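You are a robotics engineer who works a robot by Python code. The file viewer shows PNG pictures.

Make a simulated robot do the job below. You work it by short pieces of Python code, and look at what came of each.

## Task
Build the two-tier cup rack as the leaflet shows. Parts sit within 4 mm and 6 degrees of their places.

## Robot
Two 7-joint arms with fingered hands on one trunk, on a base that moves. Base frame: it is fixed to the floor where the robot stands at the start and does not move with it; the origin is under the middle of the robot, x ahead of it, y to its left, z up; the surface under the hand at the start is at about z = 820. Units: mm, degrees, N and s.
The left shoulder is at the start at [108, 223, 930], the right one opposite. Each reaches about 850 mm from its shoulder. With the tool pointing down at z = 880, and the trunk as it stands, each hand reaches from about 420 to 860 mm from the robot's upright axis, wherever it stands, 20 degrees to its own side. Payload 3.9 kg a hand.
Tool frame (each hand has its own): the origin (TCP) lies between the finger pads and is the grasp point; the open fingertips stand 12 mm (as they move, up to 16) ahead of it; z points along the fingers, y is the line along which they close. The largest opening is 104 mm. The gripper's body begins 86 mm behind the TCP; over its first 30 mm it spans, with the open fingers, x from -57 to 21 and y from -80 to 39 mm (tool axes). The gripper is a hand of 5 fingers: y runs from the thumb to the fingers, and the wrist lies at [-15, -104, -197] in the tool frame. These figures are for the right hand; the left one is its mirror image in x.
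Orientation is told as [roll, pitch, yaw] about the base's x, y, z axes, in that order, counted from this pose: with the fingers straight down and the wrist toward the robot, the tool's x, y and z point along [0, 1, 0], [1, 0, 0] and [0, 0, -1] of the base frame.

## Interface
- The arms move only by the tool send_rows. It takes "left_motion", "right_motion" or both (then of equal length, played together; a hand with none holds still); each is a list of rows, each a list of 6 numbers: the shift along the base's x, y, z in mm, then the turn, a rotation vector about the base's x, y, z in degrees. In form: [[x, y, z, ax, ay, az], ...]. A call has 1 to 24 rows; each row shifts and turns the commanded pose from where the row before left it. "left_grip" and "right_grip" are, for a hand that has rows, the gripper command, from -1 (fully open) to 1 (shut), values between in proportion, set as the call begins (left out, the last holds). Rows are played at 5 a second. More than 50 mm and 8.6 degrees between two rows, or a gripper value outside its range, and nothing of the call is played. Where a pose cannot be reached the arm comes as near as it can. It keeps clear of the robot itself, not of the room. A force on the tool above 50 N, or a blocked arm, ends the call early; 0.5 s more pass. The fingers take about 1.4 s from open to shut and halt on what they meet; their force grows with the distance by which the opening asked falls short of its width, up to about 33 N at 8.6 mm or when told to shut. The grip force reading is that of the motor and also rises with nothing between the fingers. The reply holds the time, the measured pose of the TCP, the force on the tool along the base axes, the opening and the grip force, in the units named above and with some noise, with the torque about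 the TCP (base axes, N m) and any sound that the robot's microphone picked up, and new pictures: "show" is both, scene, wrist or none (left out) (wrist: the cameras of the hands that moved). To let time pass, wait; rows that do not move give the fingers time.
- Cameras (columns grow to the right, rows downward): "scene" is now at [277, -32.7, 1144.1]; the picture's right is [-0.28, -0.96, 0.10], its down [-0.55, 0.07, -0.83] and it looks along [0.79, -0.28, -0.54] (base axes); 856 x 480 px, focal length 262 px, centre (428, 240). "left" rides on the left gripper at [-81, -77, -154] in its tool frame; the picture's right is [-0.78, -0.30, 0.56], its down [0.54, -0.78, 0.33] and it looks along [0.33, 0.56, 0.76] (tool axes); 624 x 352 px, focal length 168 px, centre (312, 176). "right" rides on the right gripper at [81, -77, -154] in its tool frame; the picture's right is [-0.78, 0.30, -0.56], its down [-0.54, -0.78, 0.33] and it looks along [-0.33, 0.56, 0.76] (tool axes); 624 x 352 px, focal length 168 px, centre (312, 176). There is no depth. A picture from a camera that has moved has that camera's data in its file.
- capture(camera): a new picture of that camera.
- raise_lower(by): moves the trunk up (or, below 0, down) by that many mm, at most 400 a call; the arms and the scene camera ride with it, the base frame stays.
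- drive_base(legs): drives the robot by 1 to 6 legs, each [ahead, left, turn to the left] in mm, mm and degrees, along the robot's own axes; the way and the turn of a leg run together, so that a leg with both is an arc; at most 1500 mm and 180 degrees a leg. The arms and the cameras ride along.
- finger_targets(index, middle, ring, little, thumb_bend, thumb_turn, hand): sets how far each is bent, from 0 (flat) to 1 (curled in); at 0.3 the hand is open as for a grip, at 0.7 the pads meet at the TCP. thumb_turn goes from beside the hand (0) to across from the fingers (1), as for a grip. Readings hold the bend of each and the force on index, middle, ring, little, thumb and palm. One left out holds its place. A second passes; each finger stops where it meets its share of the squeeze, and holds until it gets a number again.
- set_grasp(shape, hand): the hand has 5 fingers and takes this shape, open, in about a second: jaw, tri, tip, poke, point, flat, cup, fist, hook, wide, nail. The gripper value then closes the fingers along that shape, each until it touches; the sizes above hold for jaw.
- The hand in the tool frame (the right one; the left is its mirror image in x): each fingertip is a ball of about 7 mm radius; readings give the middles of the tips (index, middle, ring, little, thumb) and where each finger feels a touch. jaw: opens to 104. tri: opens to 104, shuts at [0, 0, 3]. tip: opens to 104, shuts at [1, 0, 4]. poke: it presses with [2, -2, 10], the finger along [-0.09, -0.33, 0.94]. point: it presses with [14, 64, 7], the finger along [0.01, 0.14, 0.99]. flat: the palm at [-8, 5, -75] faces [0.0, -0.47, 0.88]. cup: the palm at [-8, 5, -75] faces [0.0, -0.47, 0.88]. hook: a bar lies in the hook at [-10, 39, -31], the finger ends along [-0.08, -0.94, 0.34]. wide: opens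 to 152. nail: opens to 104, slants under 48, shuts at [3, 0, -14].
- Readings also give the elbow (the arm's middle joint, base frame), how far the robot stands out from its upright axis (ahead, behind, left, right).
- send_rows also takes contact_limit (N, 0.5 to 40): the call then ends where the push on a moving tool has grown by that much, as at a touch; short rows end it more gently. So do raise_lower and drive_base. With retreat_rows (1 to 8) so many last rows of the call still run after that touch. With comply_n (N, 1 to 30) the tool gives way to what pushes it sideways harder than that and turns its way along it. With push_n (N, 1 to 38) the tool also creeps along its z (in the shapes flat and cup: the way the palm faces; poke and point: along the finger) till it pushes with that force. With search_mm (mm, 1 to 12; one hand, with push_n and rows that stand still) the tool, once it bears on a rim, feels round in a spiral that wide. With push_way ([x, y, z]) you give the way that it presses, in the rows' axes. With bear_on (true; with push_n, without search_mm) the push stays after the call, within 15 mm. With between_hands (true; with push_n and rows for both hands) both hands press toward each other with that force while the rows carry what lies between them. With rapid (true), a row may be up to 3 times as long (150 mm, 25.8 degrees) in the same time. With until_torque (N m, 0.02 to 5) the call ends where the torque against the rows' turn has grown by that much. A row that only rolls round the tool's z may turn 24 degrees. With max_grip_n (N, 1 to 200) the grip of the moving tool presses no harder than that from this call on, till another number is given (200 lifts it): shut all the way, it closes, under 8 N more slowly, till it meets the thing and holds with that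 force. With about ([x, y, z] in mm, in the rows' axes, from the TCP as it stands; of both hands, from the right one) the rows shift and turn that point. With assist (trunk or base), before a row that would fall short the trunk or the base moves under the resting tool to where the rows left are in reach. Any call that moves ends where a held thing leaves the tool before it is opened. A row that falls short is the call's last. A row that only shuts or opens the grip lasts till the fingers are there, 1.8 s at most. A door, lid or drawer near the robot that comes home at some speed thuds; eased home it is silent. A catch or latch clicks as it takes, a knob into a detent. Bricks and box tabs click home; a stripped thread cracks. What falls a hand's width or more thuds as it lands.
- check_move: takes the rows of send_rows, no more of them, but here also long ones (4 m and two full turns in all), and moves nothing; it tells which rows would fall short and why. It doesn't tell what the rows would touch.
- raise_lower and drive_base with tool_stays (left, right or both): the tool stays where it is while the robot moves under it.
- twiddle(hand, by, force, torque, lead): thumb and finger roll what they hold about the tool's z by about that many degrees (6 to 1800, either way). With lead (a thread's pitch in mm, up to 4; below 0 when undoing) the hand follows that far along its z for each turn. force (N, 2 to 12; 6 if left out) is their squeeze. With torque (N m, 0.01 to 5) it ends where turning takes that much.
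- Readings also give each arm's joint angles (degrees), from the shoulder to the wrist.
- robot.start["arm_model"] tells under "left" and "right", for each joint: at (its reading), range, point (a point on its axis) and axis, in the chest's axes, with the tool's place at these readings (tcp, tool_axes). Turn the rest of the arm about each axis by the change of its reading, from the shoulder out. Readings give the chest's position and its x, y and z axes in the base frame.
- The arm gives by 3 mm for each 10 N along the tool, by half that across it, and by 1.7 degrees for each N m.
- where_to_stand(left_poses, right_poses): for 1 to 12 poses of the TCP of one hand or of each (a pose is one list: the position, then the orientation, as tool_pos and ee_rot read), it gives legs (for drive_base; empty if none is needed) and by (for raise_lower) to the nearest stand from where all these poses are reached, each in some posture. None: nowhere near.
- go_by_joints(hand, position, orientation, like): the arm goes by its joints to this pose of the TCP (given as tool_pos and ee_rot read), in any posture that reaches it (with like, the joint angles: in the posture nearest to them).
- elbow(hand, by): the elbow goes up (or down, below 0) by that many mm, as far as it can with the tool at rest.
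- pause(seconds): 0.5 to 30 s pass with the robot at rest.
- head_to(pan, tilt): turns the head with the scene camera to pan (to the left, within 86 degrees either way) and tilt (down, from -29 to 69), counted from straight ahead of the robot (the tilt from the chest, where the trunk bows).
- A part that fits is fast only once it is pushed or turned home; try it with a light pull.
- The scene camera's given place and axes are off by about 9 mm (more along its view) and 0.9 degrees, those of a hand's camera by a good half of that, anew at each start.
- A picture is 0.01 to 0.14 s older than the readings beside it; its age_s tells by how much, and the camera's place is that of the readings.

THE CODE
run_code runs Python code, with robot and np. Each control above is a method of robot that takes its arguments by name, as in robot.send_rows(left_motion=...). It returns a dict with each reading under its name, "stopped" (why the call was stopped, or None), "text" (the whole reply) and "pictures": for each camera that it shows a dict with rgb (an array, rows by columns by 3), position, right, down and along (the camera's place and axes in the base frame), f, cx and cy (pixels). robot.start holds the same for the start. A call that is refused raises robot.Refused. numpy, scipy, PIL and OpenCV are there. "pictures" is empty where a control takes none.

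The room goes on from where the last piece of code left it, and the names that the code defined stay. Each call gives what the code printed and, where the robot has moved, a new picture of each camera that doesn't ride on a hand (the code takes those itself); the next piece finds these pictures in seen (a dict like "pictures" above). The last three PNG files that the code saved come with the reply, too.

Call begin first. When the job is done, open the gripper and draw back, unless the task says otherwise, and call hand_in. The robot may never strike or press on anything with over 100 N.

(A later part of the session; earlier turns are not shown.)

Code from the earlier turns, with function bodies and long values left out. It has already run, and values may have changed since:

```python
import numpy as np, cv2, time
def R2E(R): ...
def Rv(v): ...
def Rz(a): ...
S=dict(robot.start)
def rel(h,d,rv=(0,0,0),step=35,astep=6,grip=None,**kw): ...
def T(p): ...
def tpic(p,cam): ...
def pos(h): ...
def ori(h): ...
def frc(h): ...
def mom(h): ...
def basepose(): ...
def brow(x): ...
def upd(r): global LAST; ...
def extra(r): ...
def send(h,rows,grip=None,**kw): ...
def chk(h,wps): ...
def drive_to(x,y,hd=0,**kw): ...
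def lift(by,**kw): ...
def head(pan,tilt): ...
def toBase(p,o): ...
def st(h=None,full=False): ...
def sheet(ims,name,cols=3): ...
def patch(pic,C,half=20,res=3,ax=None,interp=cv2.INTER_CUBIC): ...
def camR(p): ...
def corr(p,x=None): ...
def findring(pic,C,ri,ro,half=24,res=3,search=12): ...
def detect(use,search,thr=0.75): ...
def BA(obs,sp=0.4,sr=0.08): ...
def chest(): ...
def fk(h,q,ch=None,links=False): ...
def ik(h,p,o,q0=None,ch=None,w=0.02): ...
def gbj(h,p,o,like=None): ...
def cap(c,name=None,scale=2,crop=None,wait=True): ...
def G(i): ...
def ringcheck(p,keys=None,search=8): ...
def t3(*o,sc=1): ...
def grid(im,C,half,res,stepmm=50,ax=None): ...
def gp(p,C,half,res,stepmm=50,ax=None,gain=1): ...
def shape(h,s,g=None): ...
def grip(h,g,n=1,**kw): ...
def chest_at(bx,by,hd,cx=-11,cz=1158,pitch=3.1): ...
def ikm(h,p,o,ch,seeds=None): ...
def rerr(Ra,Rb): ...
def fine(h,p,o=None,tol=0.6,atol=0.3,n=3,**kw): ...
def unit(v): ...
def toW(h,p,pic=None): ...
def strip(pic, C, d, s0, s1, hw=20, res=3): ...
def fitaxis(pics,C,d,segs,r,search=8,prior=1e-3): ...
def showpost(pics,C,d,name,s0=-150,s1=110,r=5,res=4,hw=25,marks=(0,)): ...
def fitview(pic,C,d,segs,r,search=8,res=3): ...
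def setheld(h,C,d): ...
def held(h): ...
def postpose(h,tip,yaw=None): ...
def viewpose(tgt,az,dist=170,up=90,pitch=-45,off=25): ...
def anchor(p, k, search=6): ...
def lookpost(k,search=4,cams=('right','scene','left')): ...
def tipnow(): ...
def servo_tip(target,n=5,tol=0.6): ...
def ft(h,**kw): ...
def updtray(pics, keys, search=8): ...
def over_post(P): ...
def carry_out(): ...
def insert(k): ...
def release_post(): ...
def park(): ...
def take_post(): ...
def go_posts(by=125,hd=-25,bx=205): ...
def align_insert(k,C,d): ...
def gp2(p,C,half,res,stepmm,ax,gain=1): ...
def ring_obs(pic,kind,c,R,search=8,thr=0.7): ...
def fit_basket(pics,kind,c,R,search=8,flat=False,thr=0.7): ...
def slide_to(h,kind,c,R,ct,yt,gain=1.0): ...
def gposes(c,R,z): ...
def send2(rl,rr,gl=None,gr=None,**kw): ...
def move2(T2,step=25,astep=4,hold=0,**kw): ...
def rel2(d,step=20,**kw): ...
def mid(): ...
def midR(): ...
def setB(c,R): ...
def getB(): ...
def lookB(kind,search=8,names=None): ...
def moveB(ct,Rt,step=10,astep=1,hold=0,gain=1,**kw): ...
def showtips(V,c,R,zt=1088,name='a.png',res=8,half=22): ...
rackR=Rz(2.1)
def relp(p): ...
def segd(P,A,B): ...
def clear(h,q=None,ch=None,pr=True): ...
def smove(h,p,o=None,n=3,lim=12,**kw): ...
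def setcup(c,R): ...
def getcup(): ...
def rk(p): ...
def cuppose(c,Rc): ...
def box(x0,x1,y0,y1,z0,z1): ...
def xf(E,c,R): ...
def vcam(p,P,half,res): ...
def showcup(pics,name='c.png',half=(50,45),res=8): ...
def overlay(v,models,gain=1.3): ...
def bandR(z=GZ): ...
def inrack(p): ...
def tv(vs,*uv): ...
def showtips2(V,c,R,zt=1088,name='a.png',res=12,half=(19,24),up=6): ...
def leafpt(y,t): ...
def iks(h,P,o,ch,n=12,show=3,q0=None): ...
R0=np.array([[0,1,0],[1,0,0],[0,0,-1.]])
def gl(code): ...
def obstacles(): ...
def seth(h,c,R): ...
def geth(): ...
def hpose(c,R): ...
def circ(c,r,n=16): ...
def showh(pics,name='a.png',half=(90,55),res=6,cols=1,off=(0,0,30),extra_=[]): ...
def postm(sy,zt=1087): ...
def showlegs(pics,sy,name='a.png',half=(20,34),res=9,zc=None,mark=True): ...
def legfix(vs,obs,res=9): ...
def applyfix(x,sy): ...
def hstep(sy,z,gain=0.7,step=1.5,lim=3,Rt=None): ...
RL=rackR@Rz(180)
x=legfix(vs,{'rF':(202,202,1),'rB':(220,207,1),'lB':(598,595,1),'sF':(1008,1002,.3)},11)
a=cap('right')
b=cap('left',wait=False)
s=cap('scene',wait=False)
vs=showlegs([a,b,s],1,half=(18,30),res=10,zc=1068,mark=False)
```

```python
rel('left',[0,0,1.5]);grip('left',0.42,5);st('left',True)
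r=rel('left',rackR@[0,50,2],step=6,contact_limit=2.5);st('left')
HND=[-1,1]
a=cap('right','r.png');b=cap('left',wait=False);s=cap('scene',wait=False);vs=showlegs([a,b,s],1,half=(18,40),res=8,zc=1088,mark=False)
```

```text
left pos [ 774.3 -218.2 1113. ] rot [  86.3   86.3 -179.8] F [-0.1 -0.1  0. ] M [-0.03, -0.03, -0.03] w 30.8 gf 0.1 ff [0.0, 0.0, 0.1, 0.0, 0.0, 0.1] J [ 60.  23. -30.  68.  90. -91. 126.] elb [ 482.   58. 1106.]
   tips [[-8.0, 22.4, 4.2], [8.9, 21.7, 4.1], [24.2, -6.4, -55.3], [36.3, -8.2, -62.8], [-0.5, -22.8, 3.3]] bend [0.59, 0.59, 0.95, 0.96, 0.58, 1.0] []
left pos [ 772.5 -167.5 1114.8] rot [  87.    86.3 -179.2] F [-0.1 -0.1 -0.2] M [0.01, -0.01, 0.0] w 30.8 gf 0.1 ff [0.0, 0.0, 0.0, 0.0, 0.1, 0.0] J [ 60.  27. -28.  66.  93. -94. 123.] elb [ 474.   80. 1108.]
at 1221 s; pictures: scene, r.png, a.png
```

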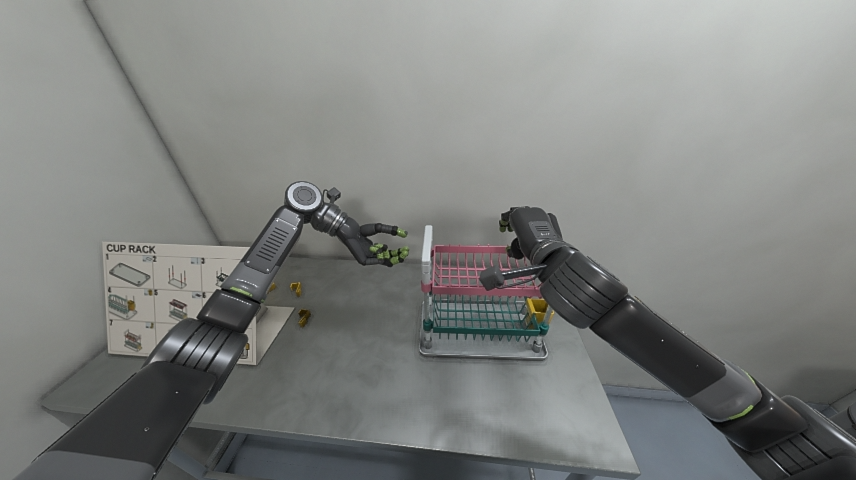

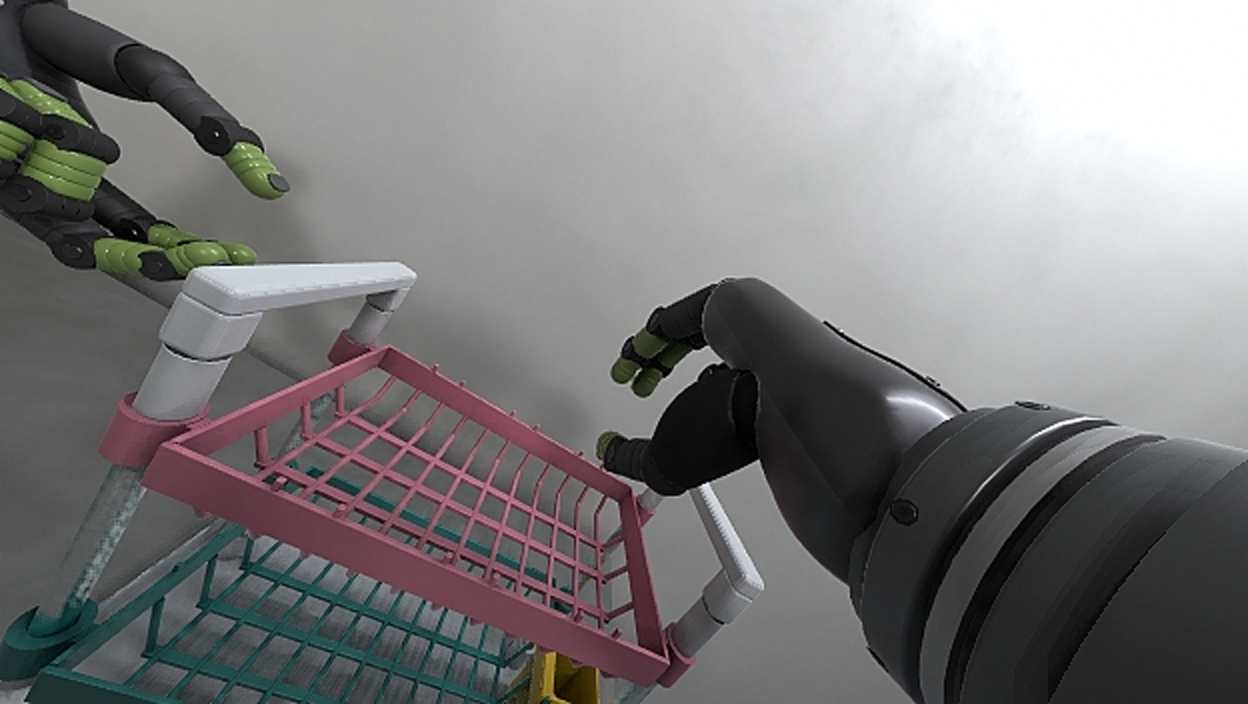

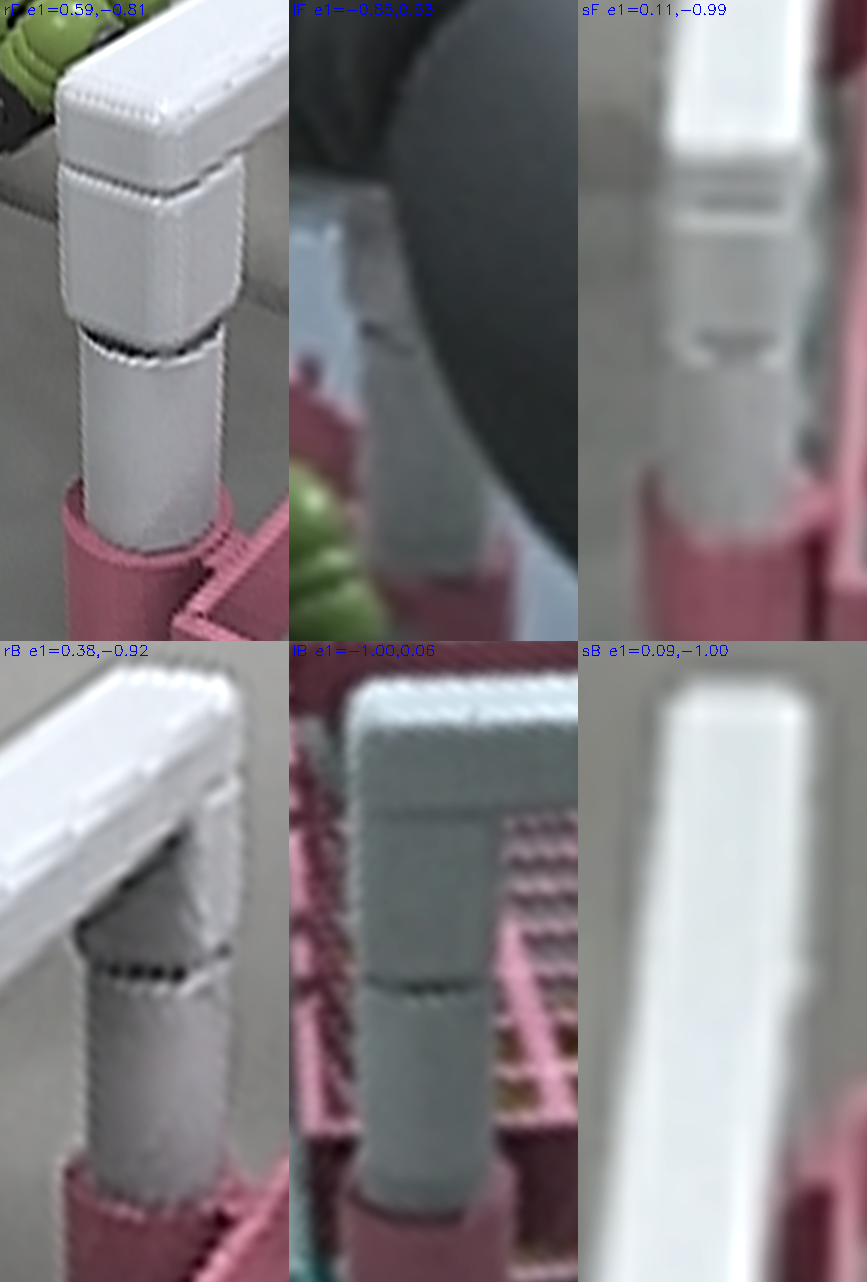

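```python
ok=smove('left',[730,-120,1190],None,2) and smove('left',[660,-100,1210],[0,-15,-30],4)
ok=ok and smove('right',[640,-420,1220],[0,-25,20],3)
if ok:
    drive_to(194,-60,0);head(20,38)
st();clear('left');clear('right')
chk('right',[([720,-20,1150],[0,0,70]),([800,50,1000],[0,-20,80])])
```

```text
ok [ 729.4 -121.7 1189.3] ('bands', 'hand', 169)
ok [ 660.7 -100.5 1211.2] ('bands', 'hand', 201)
ok [ 640.3 -422.4 1219.5] ('bands', 'hand', 179)
base [194.6 -58.2   0. ]
left pos [ 660.7  124.  1209.4] rot [ -0.1 -14.9 -29.6] F [0.6 0.2 0.4] M [0.0, -0.03, -0.01] w 30.8 gf 0.1 ff [0.1, 0.0, 0.0, 0.0, 0.0, 0.0] J [ 71.  52. -38. 118.  71. -82.  26.] elb [ 412.  416. 1188.]
right pos [ 641.1 -196.8 1221.2] rot [ -0.1 -24.9  20.3] F [ 0.   0.  -0.3] M [-0.02, -0.02, -0.01] w 28.7 gf 0.0 ff [0.1, 0.1, 0.0, 0.0, 0.1, 0.0] J [ 67.  44. -35. 132.  51. -90.  44.] elb [ 437. -502. 1164.]
left clear [('posts', 'hand', 398), ('bands', 'hand', 380), ('leaf', 'hand', 220), ('wallL', 'fore', 181), ('wallB', 'hand', 409)]
right clear [('posts', 'hand', 203), ('bands', 'hand', 166), ('leaf', 'hand', 475), ('wallL', 'cam', 799), ('wallB', 'hand', 449)]
every row is in reach
at 1236 s; pictures: scene
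```

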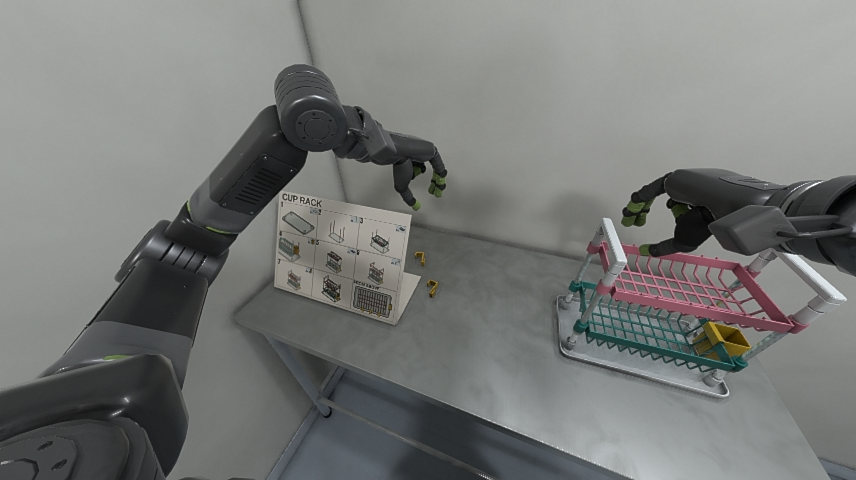

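```python
smove('left',[780,190,1260],[0,-20,-10],2)
drive_to(194,60,0)
clear('left');clear('right')
shape('right','tip',0.3)
ok=smove('right',[720,10,1120],[0,0,70],3,lim=30) and smove('right',[770,90,940],[0,-15,85],3,lim=30)
st(None,True);clear('right')
b=cap('right','r.png');a=cap('left','l.png',wait=False)
```

```text
ok [ 779.3  189.8 1260.9] ('wallL', 'fore', 211)
base [196.2  59.6  -0.3]
left clear [('posts', 'cam', 539), ('bands', 'cam', 519), ('leaf', 'hand', 223), ('wallL', 'fore', 88), ('wallB', 'hand', 309)]
right clear [('posts', 'hand', 231), ('bands', 'hand', 198), ('leaf', 'hand', 378), ('wallL', 'cam', 675), ('wallB', 'hand', 450)]
ok [ 719.     9.5 1120.4] ('bands', 'fore', 91)
ok [767.4  90.6 942.6] ('posts', 'fore2', 70)
left pos [ 778.9  311.6 1259.8] rot [ -0.  -19.9 -10.1] F [0.3 0.2 0.6] M [0.0, 0.0, 0.05] w 30.8 gf 0.1 ff [0.0, 0.1, 0.0, 0.0, 0.0, 0.0] J [ 80.  45. -41.  97.  55. -82.  27.] elb [ 447.  505. 1211.]
   tips [[-8.0, 22.4, 4.2], [8.9, 21.7, 4.1], [24.2, -6.4, -55.3], [37.6, -7.6, -61.9], [-0.5, -22.8, 3.3]] bend [0.59, 0.58, 0.95, 0.96, 0.58, 1.0] []
right pos [767.4  90.6 942.6] rot [  0.  -15.   84.7] F [ 0.2 -0.3 -0.8] M [0.0, 0.0, 0.02] w 35.1 gf 0.0 ff [0.0, 0.1, 0.1, 0.0, 0.1, 0.0] J [ 59.   8. -45.  52.  86. -69. -63.] elb [ 494. -193. 1085.]
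   tips [[0.5, 24.6, 3.4], [-8.2, -4.3, -47.6], [-25.1, -6.4, -55.2], [-35.6, -8.1, -61.9], [0.1, -25.5, 3.9]] bend [0.56, 0.93, 0.95, 0.96, 0.57, 1.0] []
right clear [('posts', 'fore2', 70), ('bands', 'fore2', 70), ('leaf', 'hand', 108), ('wallL', 'hand', 560), ('wallB', 'hand', 268)]
at 1251 s; pictures: scene, r.png, l.png
```

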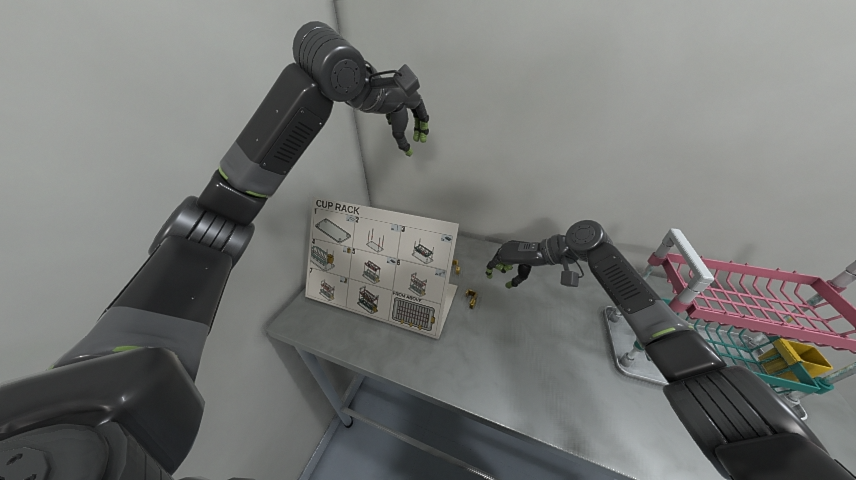

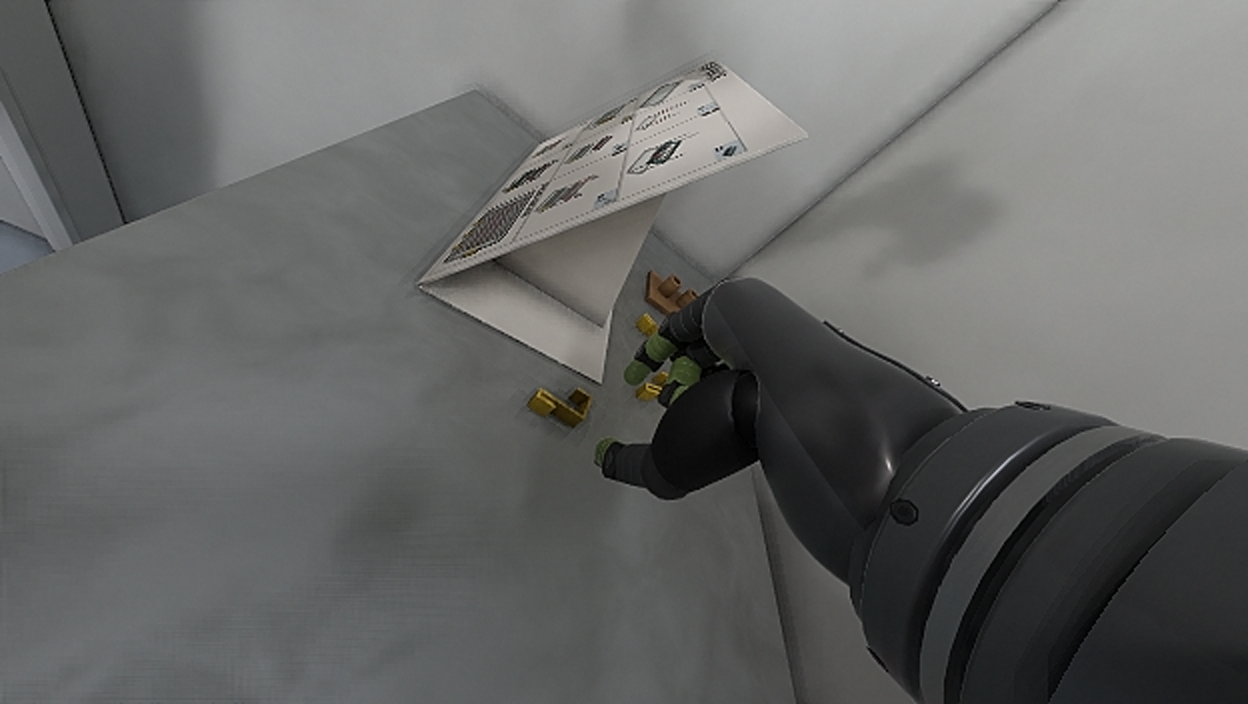

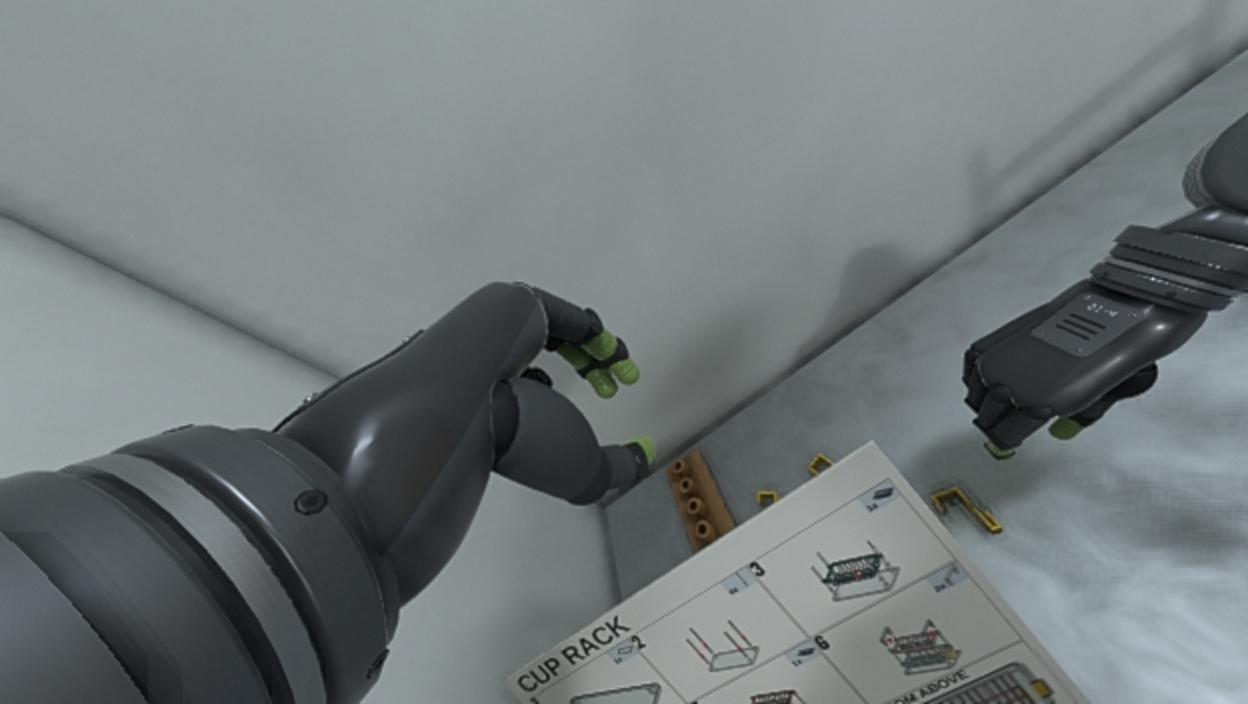

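```python
ok=smove('right',[800,135,885],[0,-5,85],2,lim=20)
smove('left',[840,270,1200],[0,-20,-10],2,lim=30)
b=cap('right');a=cap('left',wait=False)
sheet([gp(p,np.array([775,160,841.]),(40,45),9,10,gain=1.4) for p in (b,a)],'a.png',2);print(b['position'],a['position'])
```

```text
>> right hand out of reach, approached as far as the arm can: row 2 (row 2: joint 4 at its end (1 is at the shoulder); short by 16.0 mm and 2.0 degrees)
ok [793.5 125.2 897.7] ('leaf', 'hand', 80)
ok [ 839.2  271.4 1201. ] ('wallL', 'fore', 125)
[ 705.1   34.7 1043.2] [ 701.8  212.1 1319.5]
at 1256 s; pictures: scene, a.png
```

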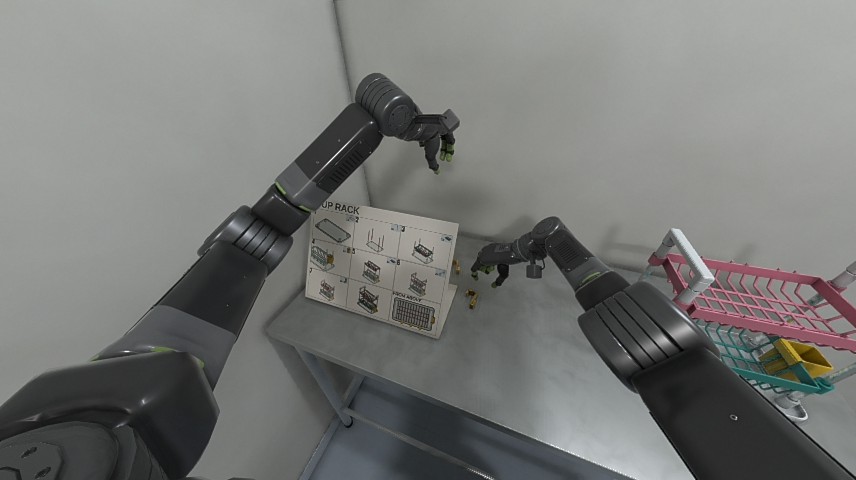

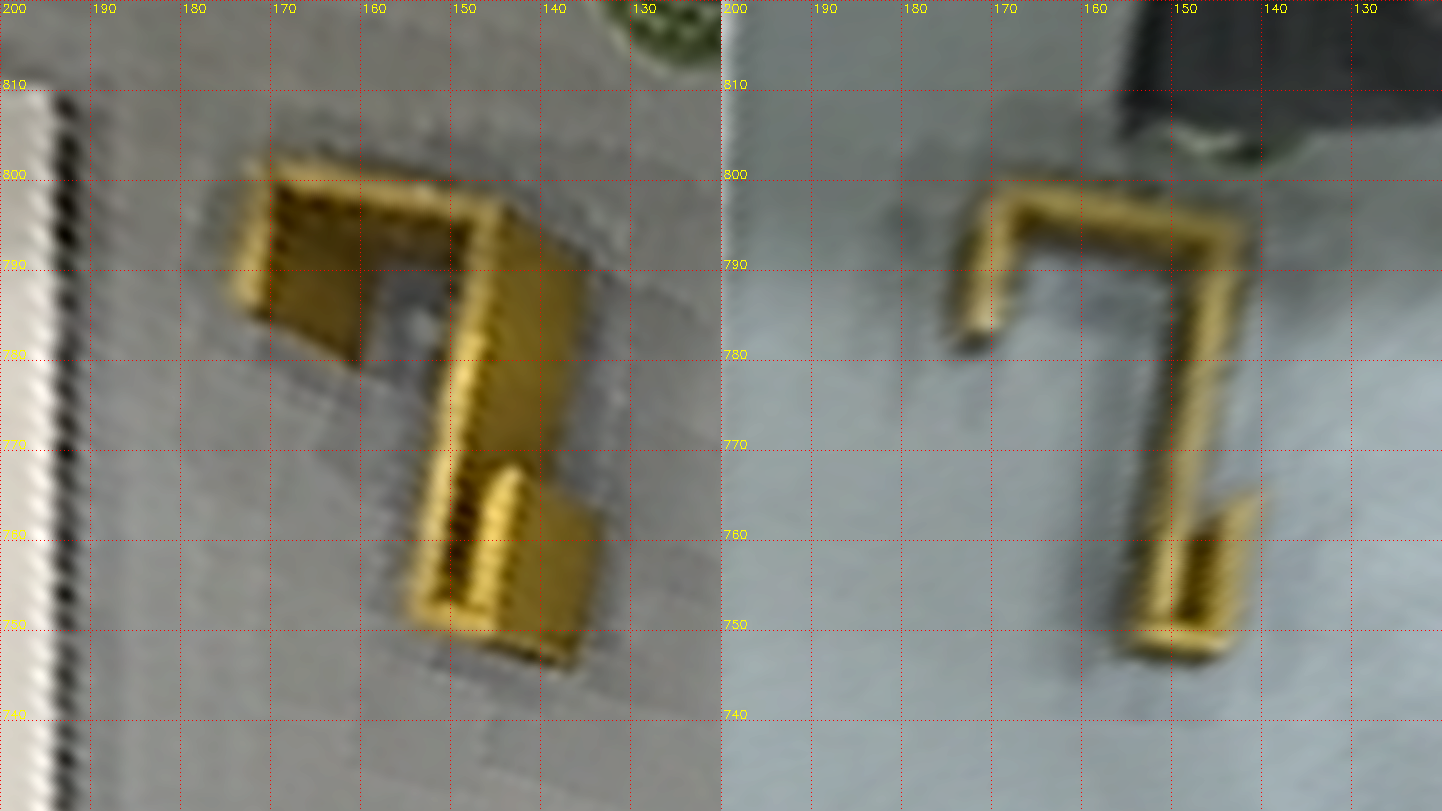

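```python
KL=47.5
prof=np.array([[-7,0],[3,0],[3,-KL+3],[24.5,-KL+3],[24.5,-KL+17],[27.5,-KL+17],[27.5,-KL],[0,-KL],[0,-3],[-4,-3],[-4,-18.5],[-7,-18.5],[-7,0]])
def hookm(ys=(-10,10),cross=True):
    E=[]
    for y in ys:
        p_=np.c_[prof[:,0],np.full(len(prof),y),prof[:,1]];E+=list(np.stack([p_[:-1],p_[1:]],1))
    if cross:
        for i in (0,1,5,6,7,11): E.append(np.array([[prof[i,0],-10,prof[i,1]],[prof[i,0],10,prof[i,1]]]))
    return np.array(E,float)
KM=hookm()
def lying(dh):
    d=Rz(dh)@[1,0,0];X=Rz(dh+90)@[1,0,0];Z=-d;return np.c_[X,np.cross(Z,X),Z]
def showk(pics,c,R,name='a.png',half=(42,36),res=8,cols=2,extra_=[],gain=1.3,model=True):
    vs=[vcam(p,c+R@[8,0,-24],half,res) for p in pics]
    sheet([overlay(v,([(xf(KM,c,R),(255,0,0))] if model else [])+extra_,gain) for v in vs],name,cols);return vs
kC=(np.array([749.8,151,830.5]),lying(-8.5))
showk([b,a],*kC)
def headgrasp(c,R,tilt=0,pitch=0):
    yw=np.degrees(np.arctan2(R[1,0],R[0,0]));Rt=Rz(yw)@Rv([0,pitch,0])@Rv([tilt,0,0])@R0
    P=c+R@[-2,0,-9.5];P[2]=831.5
    return P-Rt@[0,0,3.5],Rt
kB=(np.array([868,217,830.5]),lying(15));kA=(np.array([863,341,830.5]),lying(-30))
for nm,k in [('C',kC),('B',kB),('A',kA)]:
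    for bs in [(204,77,20),(204,100,35),(204,140,35)]:
        for cz in [1200,1150,1110]:
            ch=chest_at(*bs,cx=-20 if cz>1180 else -5,cz=cz,pitch=1 if cz>1180 else 4)
            for tilt in [0,20]:
                P_,R_=headgrasp(*k,tilt)
                q,e=ik('right',P_,R_,[60,15,-50,50,80,-65,-50],ch,w=0.005)
                if e<1 and q[3]>22: print(nm,bs,cz,tilt,q.round(0),[x for x in clear('right',q,ch,False) if x[2]<70])
print(headgrasp(*kA,20))
```

```text
C (204, 77, 20) 1200 0 [ 50.  30. -50.  77.  71. -63. -33.] [('posts', 'fore', 67), ('leaf', 'hand', 58)]
C (204, 77, 20) 1200 20 [ 55.  22. -47.  53.  88. -75. -42.] []
C (204, 77, 20) 1150 0 [ 54.  33. -48.  85.  71. -69. -26.] [('posts', 'fore', 52), ('bands', 'fore', 66), ('leaf', 'hand', 58)]
C (204, 77, 20) 1150 20 [ 59.  27. -46.  65.  88. -78. -33.] [('posts', 'fore', 54)]
C (204, 77, 20) 1110 0 [ 58.  33. -47.  88.  73. -73. -23.] [('posts', 'fore', 47), ('bands', 'fore', 52), ('leaf', 'hand', 58)]
C (204, 77, 20) 1110 20 [ 62.  28. -46.  68.  89. -81. -29.] [('posts', 'fore', 48), ('bands', 'fore', 61)]
C (204, 100, 35) 1200 0 [ 35.  55. -42.  94.  76. -55. -25.] [('posts', 'fore', 33), ('bands', 'fore', 32), ('leaf', 'hand', 58)]
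C (204, 100, 35) 1200 20 [ 40.  49. -40.  75.  96. -69. -35.] [('posts', 'fore', 37), ('bands', 'fore', 43)]
C (204, 100, 35) 1150 0 [ 32.  52. -26. 101.  72. -69. -22.] [('posts', 'fore', 37), ('bands', 'fore', 51), ('leaf', 'hand', 58)]
C (204, 100, 35) 1150 20 [ 42.  52. -34.  84.  95. -73. -28.] [('posts', 'fore', 25), ('bands', 'fore', 48)]
C (204, 100, 35) 1110 0 [ 37.  55. -27. 104.  76. -71. -19.] [('posts', 'fore', 28), ('bands', 'fore', 33), ('leaf', 'hand', 58)]
C (204, 100, 35) 1110 20 [ 44.  53. -31.  87.  95. -78. -24.] [('posts', 'fore', 23), ('bands', 'fore', 34)]
C (204, 140, 35) 1200 0 [ 33.  62. -43.  96.  83. -51. -29.] [('posts', 'fore', 41), ('bands', 'fore', 39), ('leaf', 'hand', 58)]
C (204, 140, 35) 1200 20 [ 36.  54. -38.  77. 100. -69. -39.] [('posts', 'fore', 47), ('bands', 'fore', 52)]
C (204, 140, 35) 1150 0 [ 26.  59. -23. 103.  78. -65. -26.] [('posts', 'fore', 45), ('bands', 'fore', 59), ('leaf', 'hand', 58)]
C (204, 140, 35) 1150 20 [ 35.  55. -25.  86.  95. -76. -31.] [('posts', 'fore', 44), ('bands', 'fore', 66)]
C (204, 140, 35) 1110 0 [ 30.  61. -21. 106.  80. -70. -23.] [('posts', 'fore', 41), ('bands', 'fore', 51), ('leaf', 'hand', 58)]
C (204, 140, 35) 1110 20 [ 39.  57. -26.  88.  98. -79. -27.] [('posts', 'fore', 36), ('bands', 'fore', 50)]
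B (204, 100, 35) 1150 0 [ 67.  31. -44.  42.  87. -80. -72.] []
B (204, 100, 35) 1110 0 [ 70.  33. -44.  46.  87. -83. -68.] []
B (204, 140, 35) 1200 0 [ 62.  30. -43.  32.  88. -78. -83.] []
B (204, 140, 35) 1150 0 [ 63.  36. -39.  48.  86. -82. -72.] []
B (204, 140, 35) 1110 0 [ 66.  38. -40.  52.  88. -85. -68.] []
A (204, 100, 35) 1200 0 [ 61.  19. -51.  44.  58. -51. -12.] [('leaf', 'fore2', -9)]
A (204, 100, 35) 1150 0 [ 64.  24. -47.  57.  54. -60.  -5.] [('leaf', 'fore2', 0)]
A (204, 100, 35) 1150 20 [ 68.  21. -44.  37.  79. -61. -20.] [('leaf', 'cam', 41)]
A (204, 100, 35) 1110 0 [ 67.  25. -47.  60.  55. -65.  -3.] [('leaf', 'fore2', 3)]
A (204, 100, 35) 1110 20 [ 70.  23. -44.  42.  78. -65. -15.] [('leaf', 'cam', 41)]
A (204, 140, 35) 1200 0 [ 57.  26. -47.  54.  57. -54. -11.] [('leaf', 'fore2', -7)]
A (204, 140, 35) 1200 20 [ 63.  21. -43.  28.  83. -59. -32.] [('leaf', 'fore2', 29)]
A (204, 140, 35) 1150 0 [ 60.  29. -44.  65.  55. -62.  -5.] [('leaf', 'fore2', 0)]
A (204, 140, 35) 1150 20 [ 64.  28. -43.  47.  79. -63. -18.] [('leaf', 'cam', 41)]
A (204, 140, 35) 1110 0 [ 63.  30. -44.  68.  56. -67.  -3.] [('leaf', 'fore2', 4)]
A (204, 140, 35) 1110 20 [ 66.  30. -42.  51.  79. -67. -14.] [('leaf', 'cam', 41)]
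(array([871.3, 333.9, 834.8]), array([[-0.8,  0.5, -0.3],
       [ 0.5,  0.9,  0.2],
       [ 0.3,  0. , -0.9]]))
at 1256 s; pictures: a.png
```

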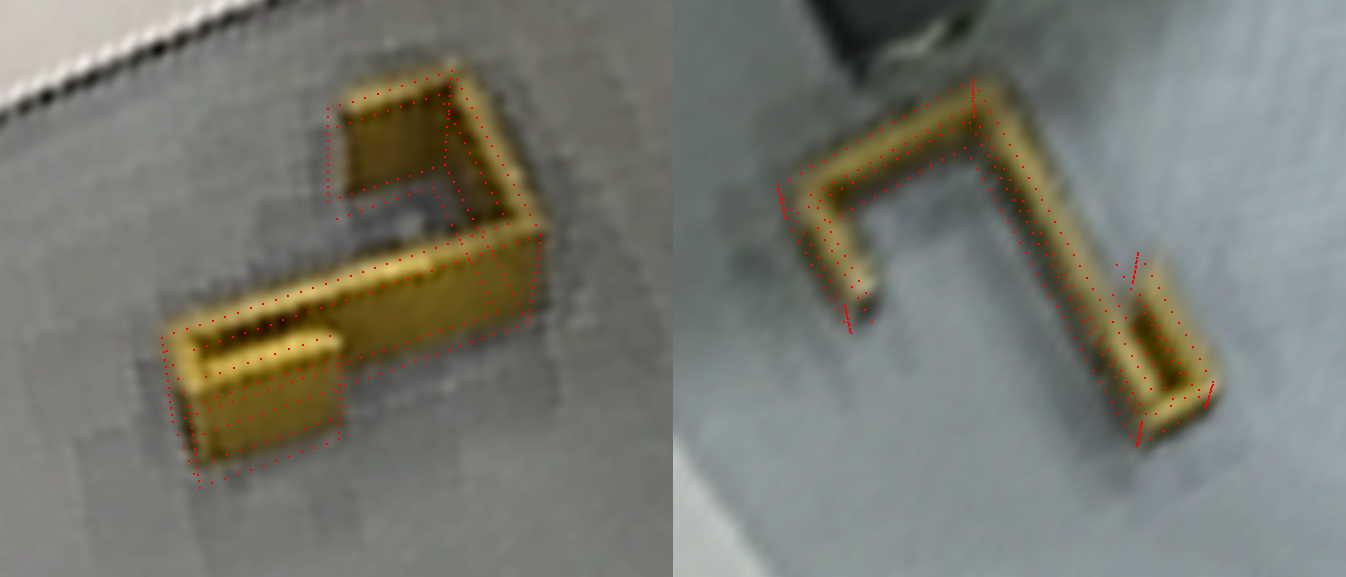

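```python
P_,R_=headgrasp(*kC);print(P_,R2E(R_))
for bs in [(196,60,0),(196,60,8),(196,60,14)]:
    for cz in [1250,1200,1160]:
        ch=chest_at(*bs,cx=-22 if cz>1180 else -8,cz=cz,pitch=0.5 if cz>1180 else 3)
        q,e=ik('right',P_,R_,[60,10,-48,50,85,-69,-63],ch,w=0.005)
        ql=np.array(S['left_joint angles'])
        print(bs,cz,round(e,1),q.round(0),[x for x in clear('right',q,ch,False) if x[2]<90],[x for x in clear('left',ql,ch,False) if x[2]<120])
```

```text
[758.9 147.6 835. ] [ 0.   0.  81.5]
(196, 60, 0) 1250 0.0 [ 61.  -9. -56.  26.  77. -59. -64.] [('leaf', 'hand', 58)] []
(196, 60, 0) 1200 0.0 [ 63.  -4. -57.  39.  75. -63. -54.] [('leaf', 'hand', 58)] []
(196, 60, 0) 1160 0.0 [ 67.   1. -62.  52.  78. -65. -44.] [('leaf', 'hand', 58)] [('leaf', 'hand', 60)]
(196, 60, 8) 1250 0.0 [ 56.   6. -55.  46.  73. -59. -51.] [('leaf', 'hand', 58)] [('wallL', 'fore', 95)]
(196, 60, 8) 1200 0.0 [ 58.   9. -54.  54.  72. -64. -44.] [('leaf', 'hand', 58)] [('wallL', 'fore', 94)]
(196, 60, 8) 1160 0.0 [ 61.  12. -53.  64.  70. -69. -37.] [('posts', 'fore', 88), ('leaf', 'hand', 58)] [('leaf', 'hand', 52), ('wallL', 'fore', 93)]
(196, 60, 14) 1250 0.0 [ 52.  15. -53.  57.  71. -59. -45.] [('leaf', 'hand', 58)] [('wallL', 'fore', 74)]
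(196, 60, 14) 1200 0.0 [ 54.  17. -52.  64.  71. -64. -39.] [('posts', 'fore', 87), ('leaf', 'hand', 58)] [('wallL', 'fore', 73)]
(196, 60, 14) 1160 0.0 [ 57.  20. -50.  72.  69. -69. -33.] [('posts', 'fore', 74), ('leaf', 'hand', 58)] [('leaf', 'hand', 59), ('wallL', 'fore', 70)]
at 1256 s; pictures: none, as the robot has not moved
```

```python
smove('right',[780,30,950],[0,0,75],2,lim=30)
smove('left',[830,200,1230],[0,-20,-15],1,lim=30)
r=upd(robot.drive_base(legs=[[0,0,9.]]));extra(r);print(basepose())
head(5,42)
grip('right',0.45)
smove('right',P_+[0,0,45],R_,2,lim=30);fine('right',P_+[0,0,30],R_,n=2)
b=cap('right');a=cap('left',wait=False);s=cap('scene',wait=False)
showk([b,a,s],*kC,cols=3,half=(36,36),res=6);st('right',True);clear('right');clear('left')
```

```text
ok [780.2  28.3 950.5] ('bands', 'fore2', 40)
ok [ 829.9  199.8 1231.3] ('wallL', 'fore', 163)
[194.8  62.1   9. ]
ok [757.9 145.5 878.4] ('leaf', 'hand', 42)
right pos [759.  146.5 865.3] rot [-0.3  0.1 81.5] F [0.3 0.  0.1] M [0.03, -0.03, -0.01] w 28.0 gf 0.2 ff [0.0, 0.1, 0.0, 0.0, 0.0, 0.1] J [ 60.  11. -63.  53.  80. -58. -45.] elb [ 529. -158. 1096.]
   tips [[0.3, 20.7, 4.0], [-8.2, -4.3, -47.6], [-25.0, -6.5, -56.5], [-37.2, -7.6, -62.1], [-0.2, -23.8, 2.8]] bend [0.59, 0.93, 0.95, 0.96, 0.59, 1.0] []
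right clear [('posts', 'fore', 99), ('bands', 'fore', 102), ('leaf', 'hand', 45), ('wallL', 'hand', 481), ('wallB', 'hand', 277)]
left clear [('posts', 'cam', 501), ('bands', 'cam', 482), ('leaf', 'hand', 192), ('wallL', 'fore', 119), ('wallB', 'hand', 290)]
at 1268 s; pictures: scene, a.png
```

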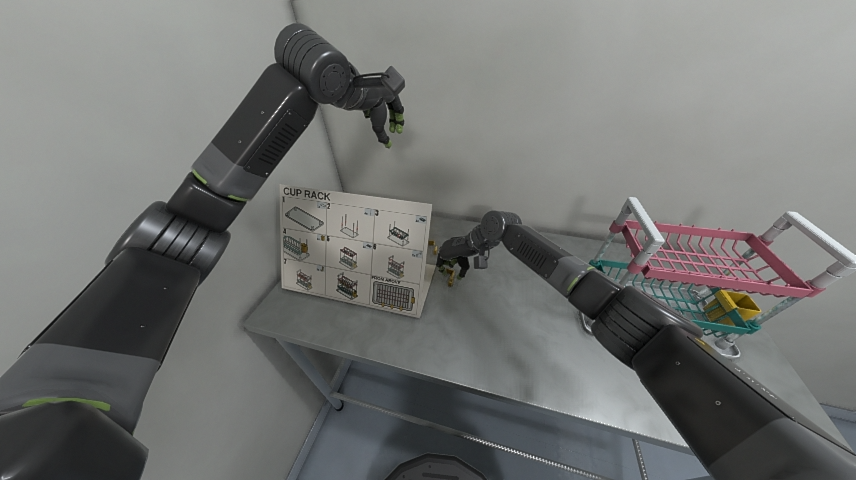

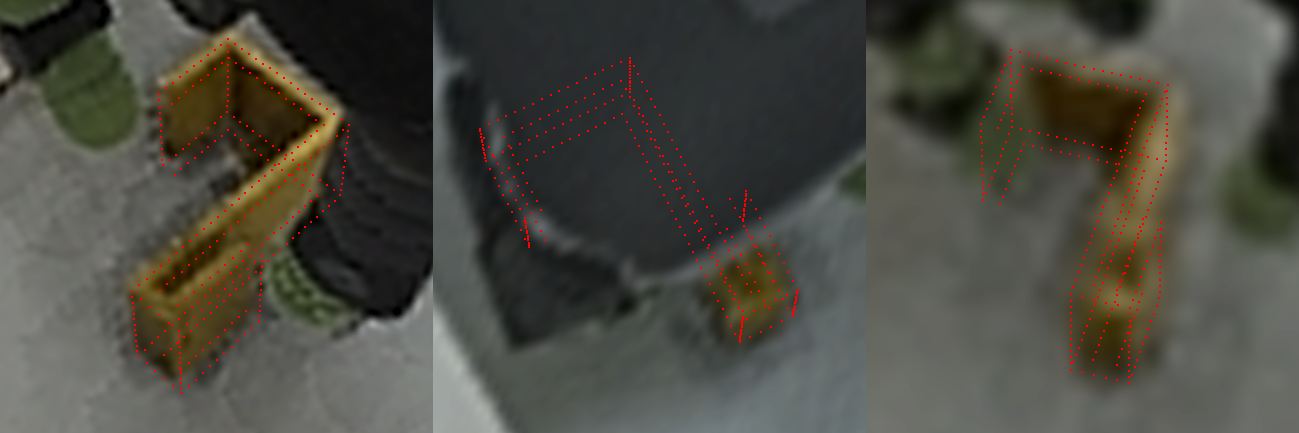

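```python
KH={}
def setk(c,R,h='right'): KH['h']=h;KH['c']=ori(h).T@(np.asarray(c,float)-pos(h));KH['R']=ori(h).T@R
def getk(): h=KH['h'];return pos(h)+ori(h)@KH['c'],ori(h)@KH['R']
def kpose(c,R):
    Rt=R@KH['R'].T;return np.asarray(c,float)-Rt@KH['c'],Rt
d_=P_-pos('right');r=rel('right',[d_[0]*.6,d_[1]*.6,-35],step=2.5,contact_limit=2.5);st('right',True)
rel('right',[(P_[0]-pos('right')[0])*.5,(P_[1]-pos('right')[1])*.5,1.5])
grip('right',1,8,max_grip_n=9);st('right',True)
setk(*kC)
rel('right',[0,0,20],step=5)
b=cap('right');s=cap('scene',wait=False)
showk([b,s],*getk());st('right',True)
```

```text
>> stopped in row 15 (right hand): the force on the tool changed by as much as was asked; the commanded pose now lies on the row's line, as far along as the tool got
STOP stopped in row 15 (right hand): the force on the tool changed by as much as was asked; the commanded pose now lies on the row's line, as far along as the tool got
right pos [760.6 147.7 832.9] rot [-0.3  0.1 81.5] F [ 0.  -0.6  1.7] M [0.0, 0.02, -0.02] w 29.2 gf 0.0 ff [0.6, 0.0, 0.1, 0.0, 0.3, 0.1] J [ 58.   8. -62.  46.  80. -56. -50.] elb [ 524. -141. 1081.]
   tips [[0.3, 20.7, 4.0], [-8.2, -4.3, -47.6], [-25.0, -6.5, -56.5], [-37.2, -7.6, -62.1], [-0.2, -23.8, 2.8]] bend [0.59, 0.93, 0.95, 0.96, 0.59, 1.0] [('right_touch', [[2.7, 22.4, 11.9], None, None, None, [4.4, -25.3, 11.8]])]
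right pos [759.7 146.8 834. ] rot [-0.3  0.1 81.5] F [-0.9  0.  -0.1] M [-0.0, 0.01, -0.03] w 4.5 gf 8.9 ff [8.8, 0.0, 0.0, 0.0, 8.7, 0.0] J [ 58.   9. -62.  47.  80. -56. -50.] elb [ 523. -147. 1082.]
   tips [[1.8, 8.5, 4.1], [-9.5, -2.3, -58.5], [-25.6, -5.1, -65.2], [-36.9, -6.0, -70.6], [0.3, -11.3, 2.7]] bend [0.68, 1.0, 1.0, 1.0, 0.68, 1.0] [('right_touch', [[2.3, 5.0, 3.6], None, None, None, [1.3, -4.5, 3.1]])]
right pos [758.2 147.2 853.5] rot [-0.4  0.1 81.5] F [ 0.  -0.4 -0.4] M [-0.02, -0.03, -0.03] w 4.2 gf 8.8 ff [8.7, 0.0, 0.0, 0.0, 8.6, 0.1] J [ 59.  10. -62.  51.  79. -58. -47.] elb [ 527. -153. 1085.]
   tips [[1.8, 8.5, 4.1], [-9.5, -2.3, -58.5], [-25.5, -4.5, -66.3], [-36.9, -6.0, -70.6], [2.2, -10.9, 2.7]] bend [0.68, 1.0, 1.0, 1.0, 0.68, 1.0] [('right_touch', [[1.5, 5.1, 3.6], None, None, None, [1.4, -5.1, 2.9]])]
at 1277 s; pictures: scene, a.png
```

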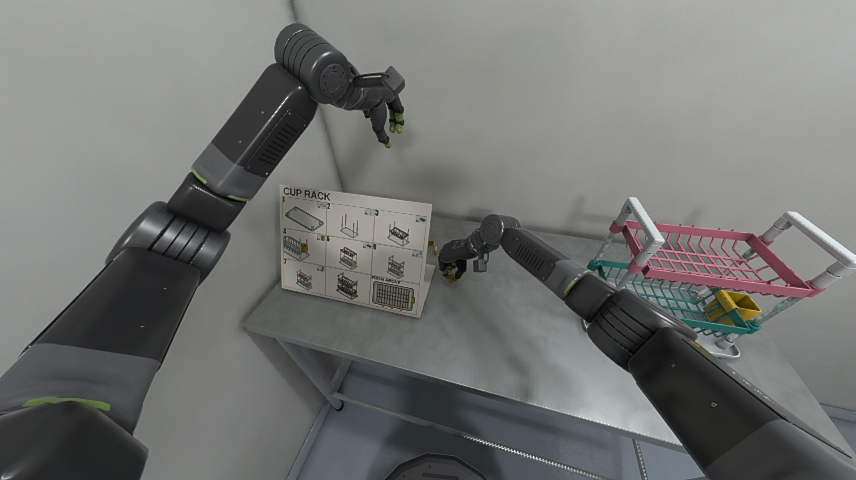

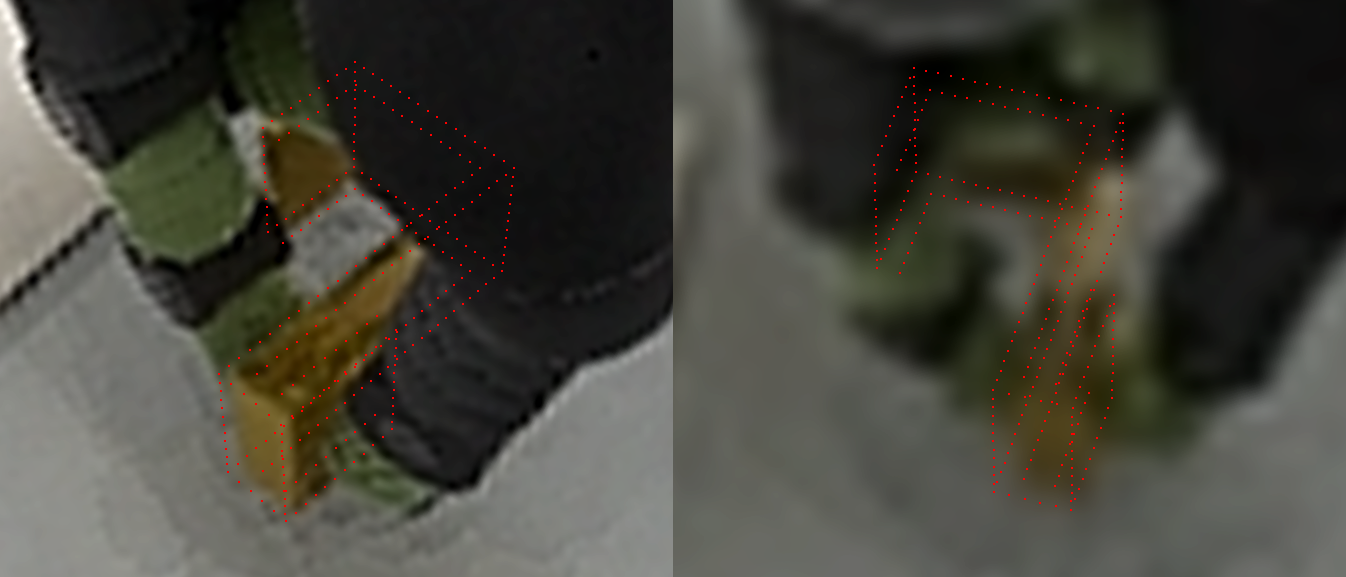

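```python
ok=smove('right',[720,70,860],[0,0,85],2,lim=25,step=20) and smove('right',[640,30,852],[0,0,92],2,lim=25,step=20)
b=cap('right');s=cap('scene',wait=False);showk([b,s],*getk(),name='b.png')
if ok:
    r=rel('right',[0,0,-23],step=2,contact_limit=1.5);st('right',True)
    kC=getk();print(kC)
    grip('right',0.45,5);rel('right',[0,0,45],step=8,contact_limit=2.5)
    b=cap('right');s=cap('scene',wait=False);showk([b,s],*kC)
```

```text
ok [719.6  69.1 859.6] ('bands', 'fore', 66)
ok [638.6  29.8 853.4] ('bands', 'fore2', 80)
  >> stopped in row 12 (right hand): the force on the tool changed by as much as was asked; the commanded pose now lies on the row's line, as far along as the tool got
STOP stopped in row 12 (right hand): the force on the tool changed by as much as was asked; the commanded pose now lies on the row's line, as far along as the tool got
right pos [640.   29.4 834. ] rot [-0.2 -0.1 92.2] F [-0.2 -0.6  0.8] M [0.02, -0.0, 0.0] w 3.4 gf 9.0 ff [8.9, 0.0, 0.0, 0.0, 9.0, 0.1] J [ 45.  37. -62.  89.  81. -59. -47.] elb [ 462. -307. 1058.]
   tips [[1.5, 7.4, 3.8], [-8.2, -2.8, -59.3], [-25.5, -4.5, -66.3], [-36.9, -6.0, -70.6], [0.3, -11.1, 3.1]] bend [0.68, 1.0, 1.0, 1.0, 0.68, 1.0] [('right_touch', [[1.5, 3.6, 4.3], None, None, None, [0.1, -5.4, 2.8]])]
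(array([629.6,  31.7, 830.5]), array([[-0., -0., -1.],
       [ 1.,  0., -0.],
       [ 0., -1.,  0.]]))
at 1290 s; pictures: scene, b.png, a.png
```

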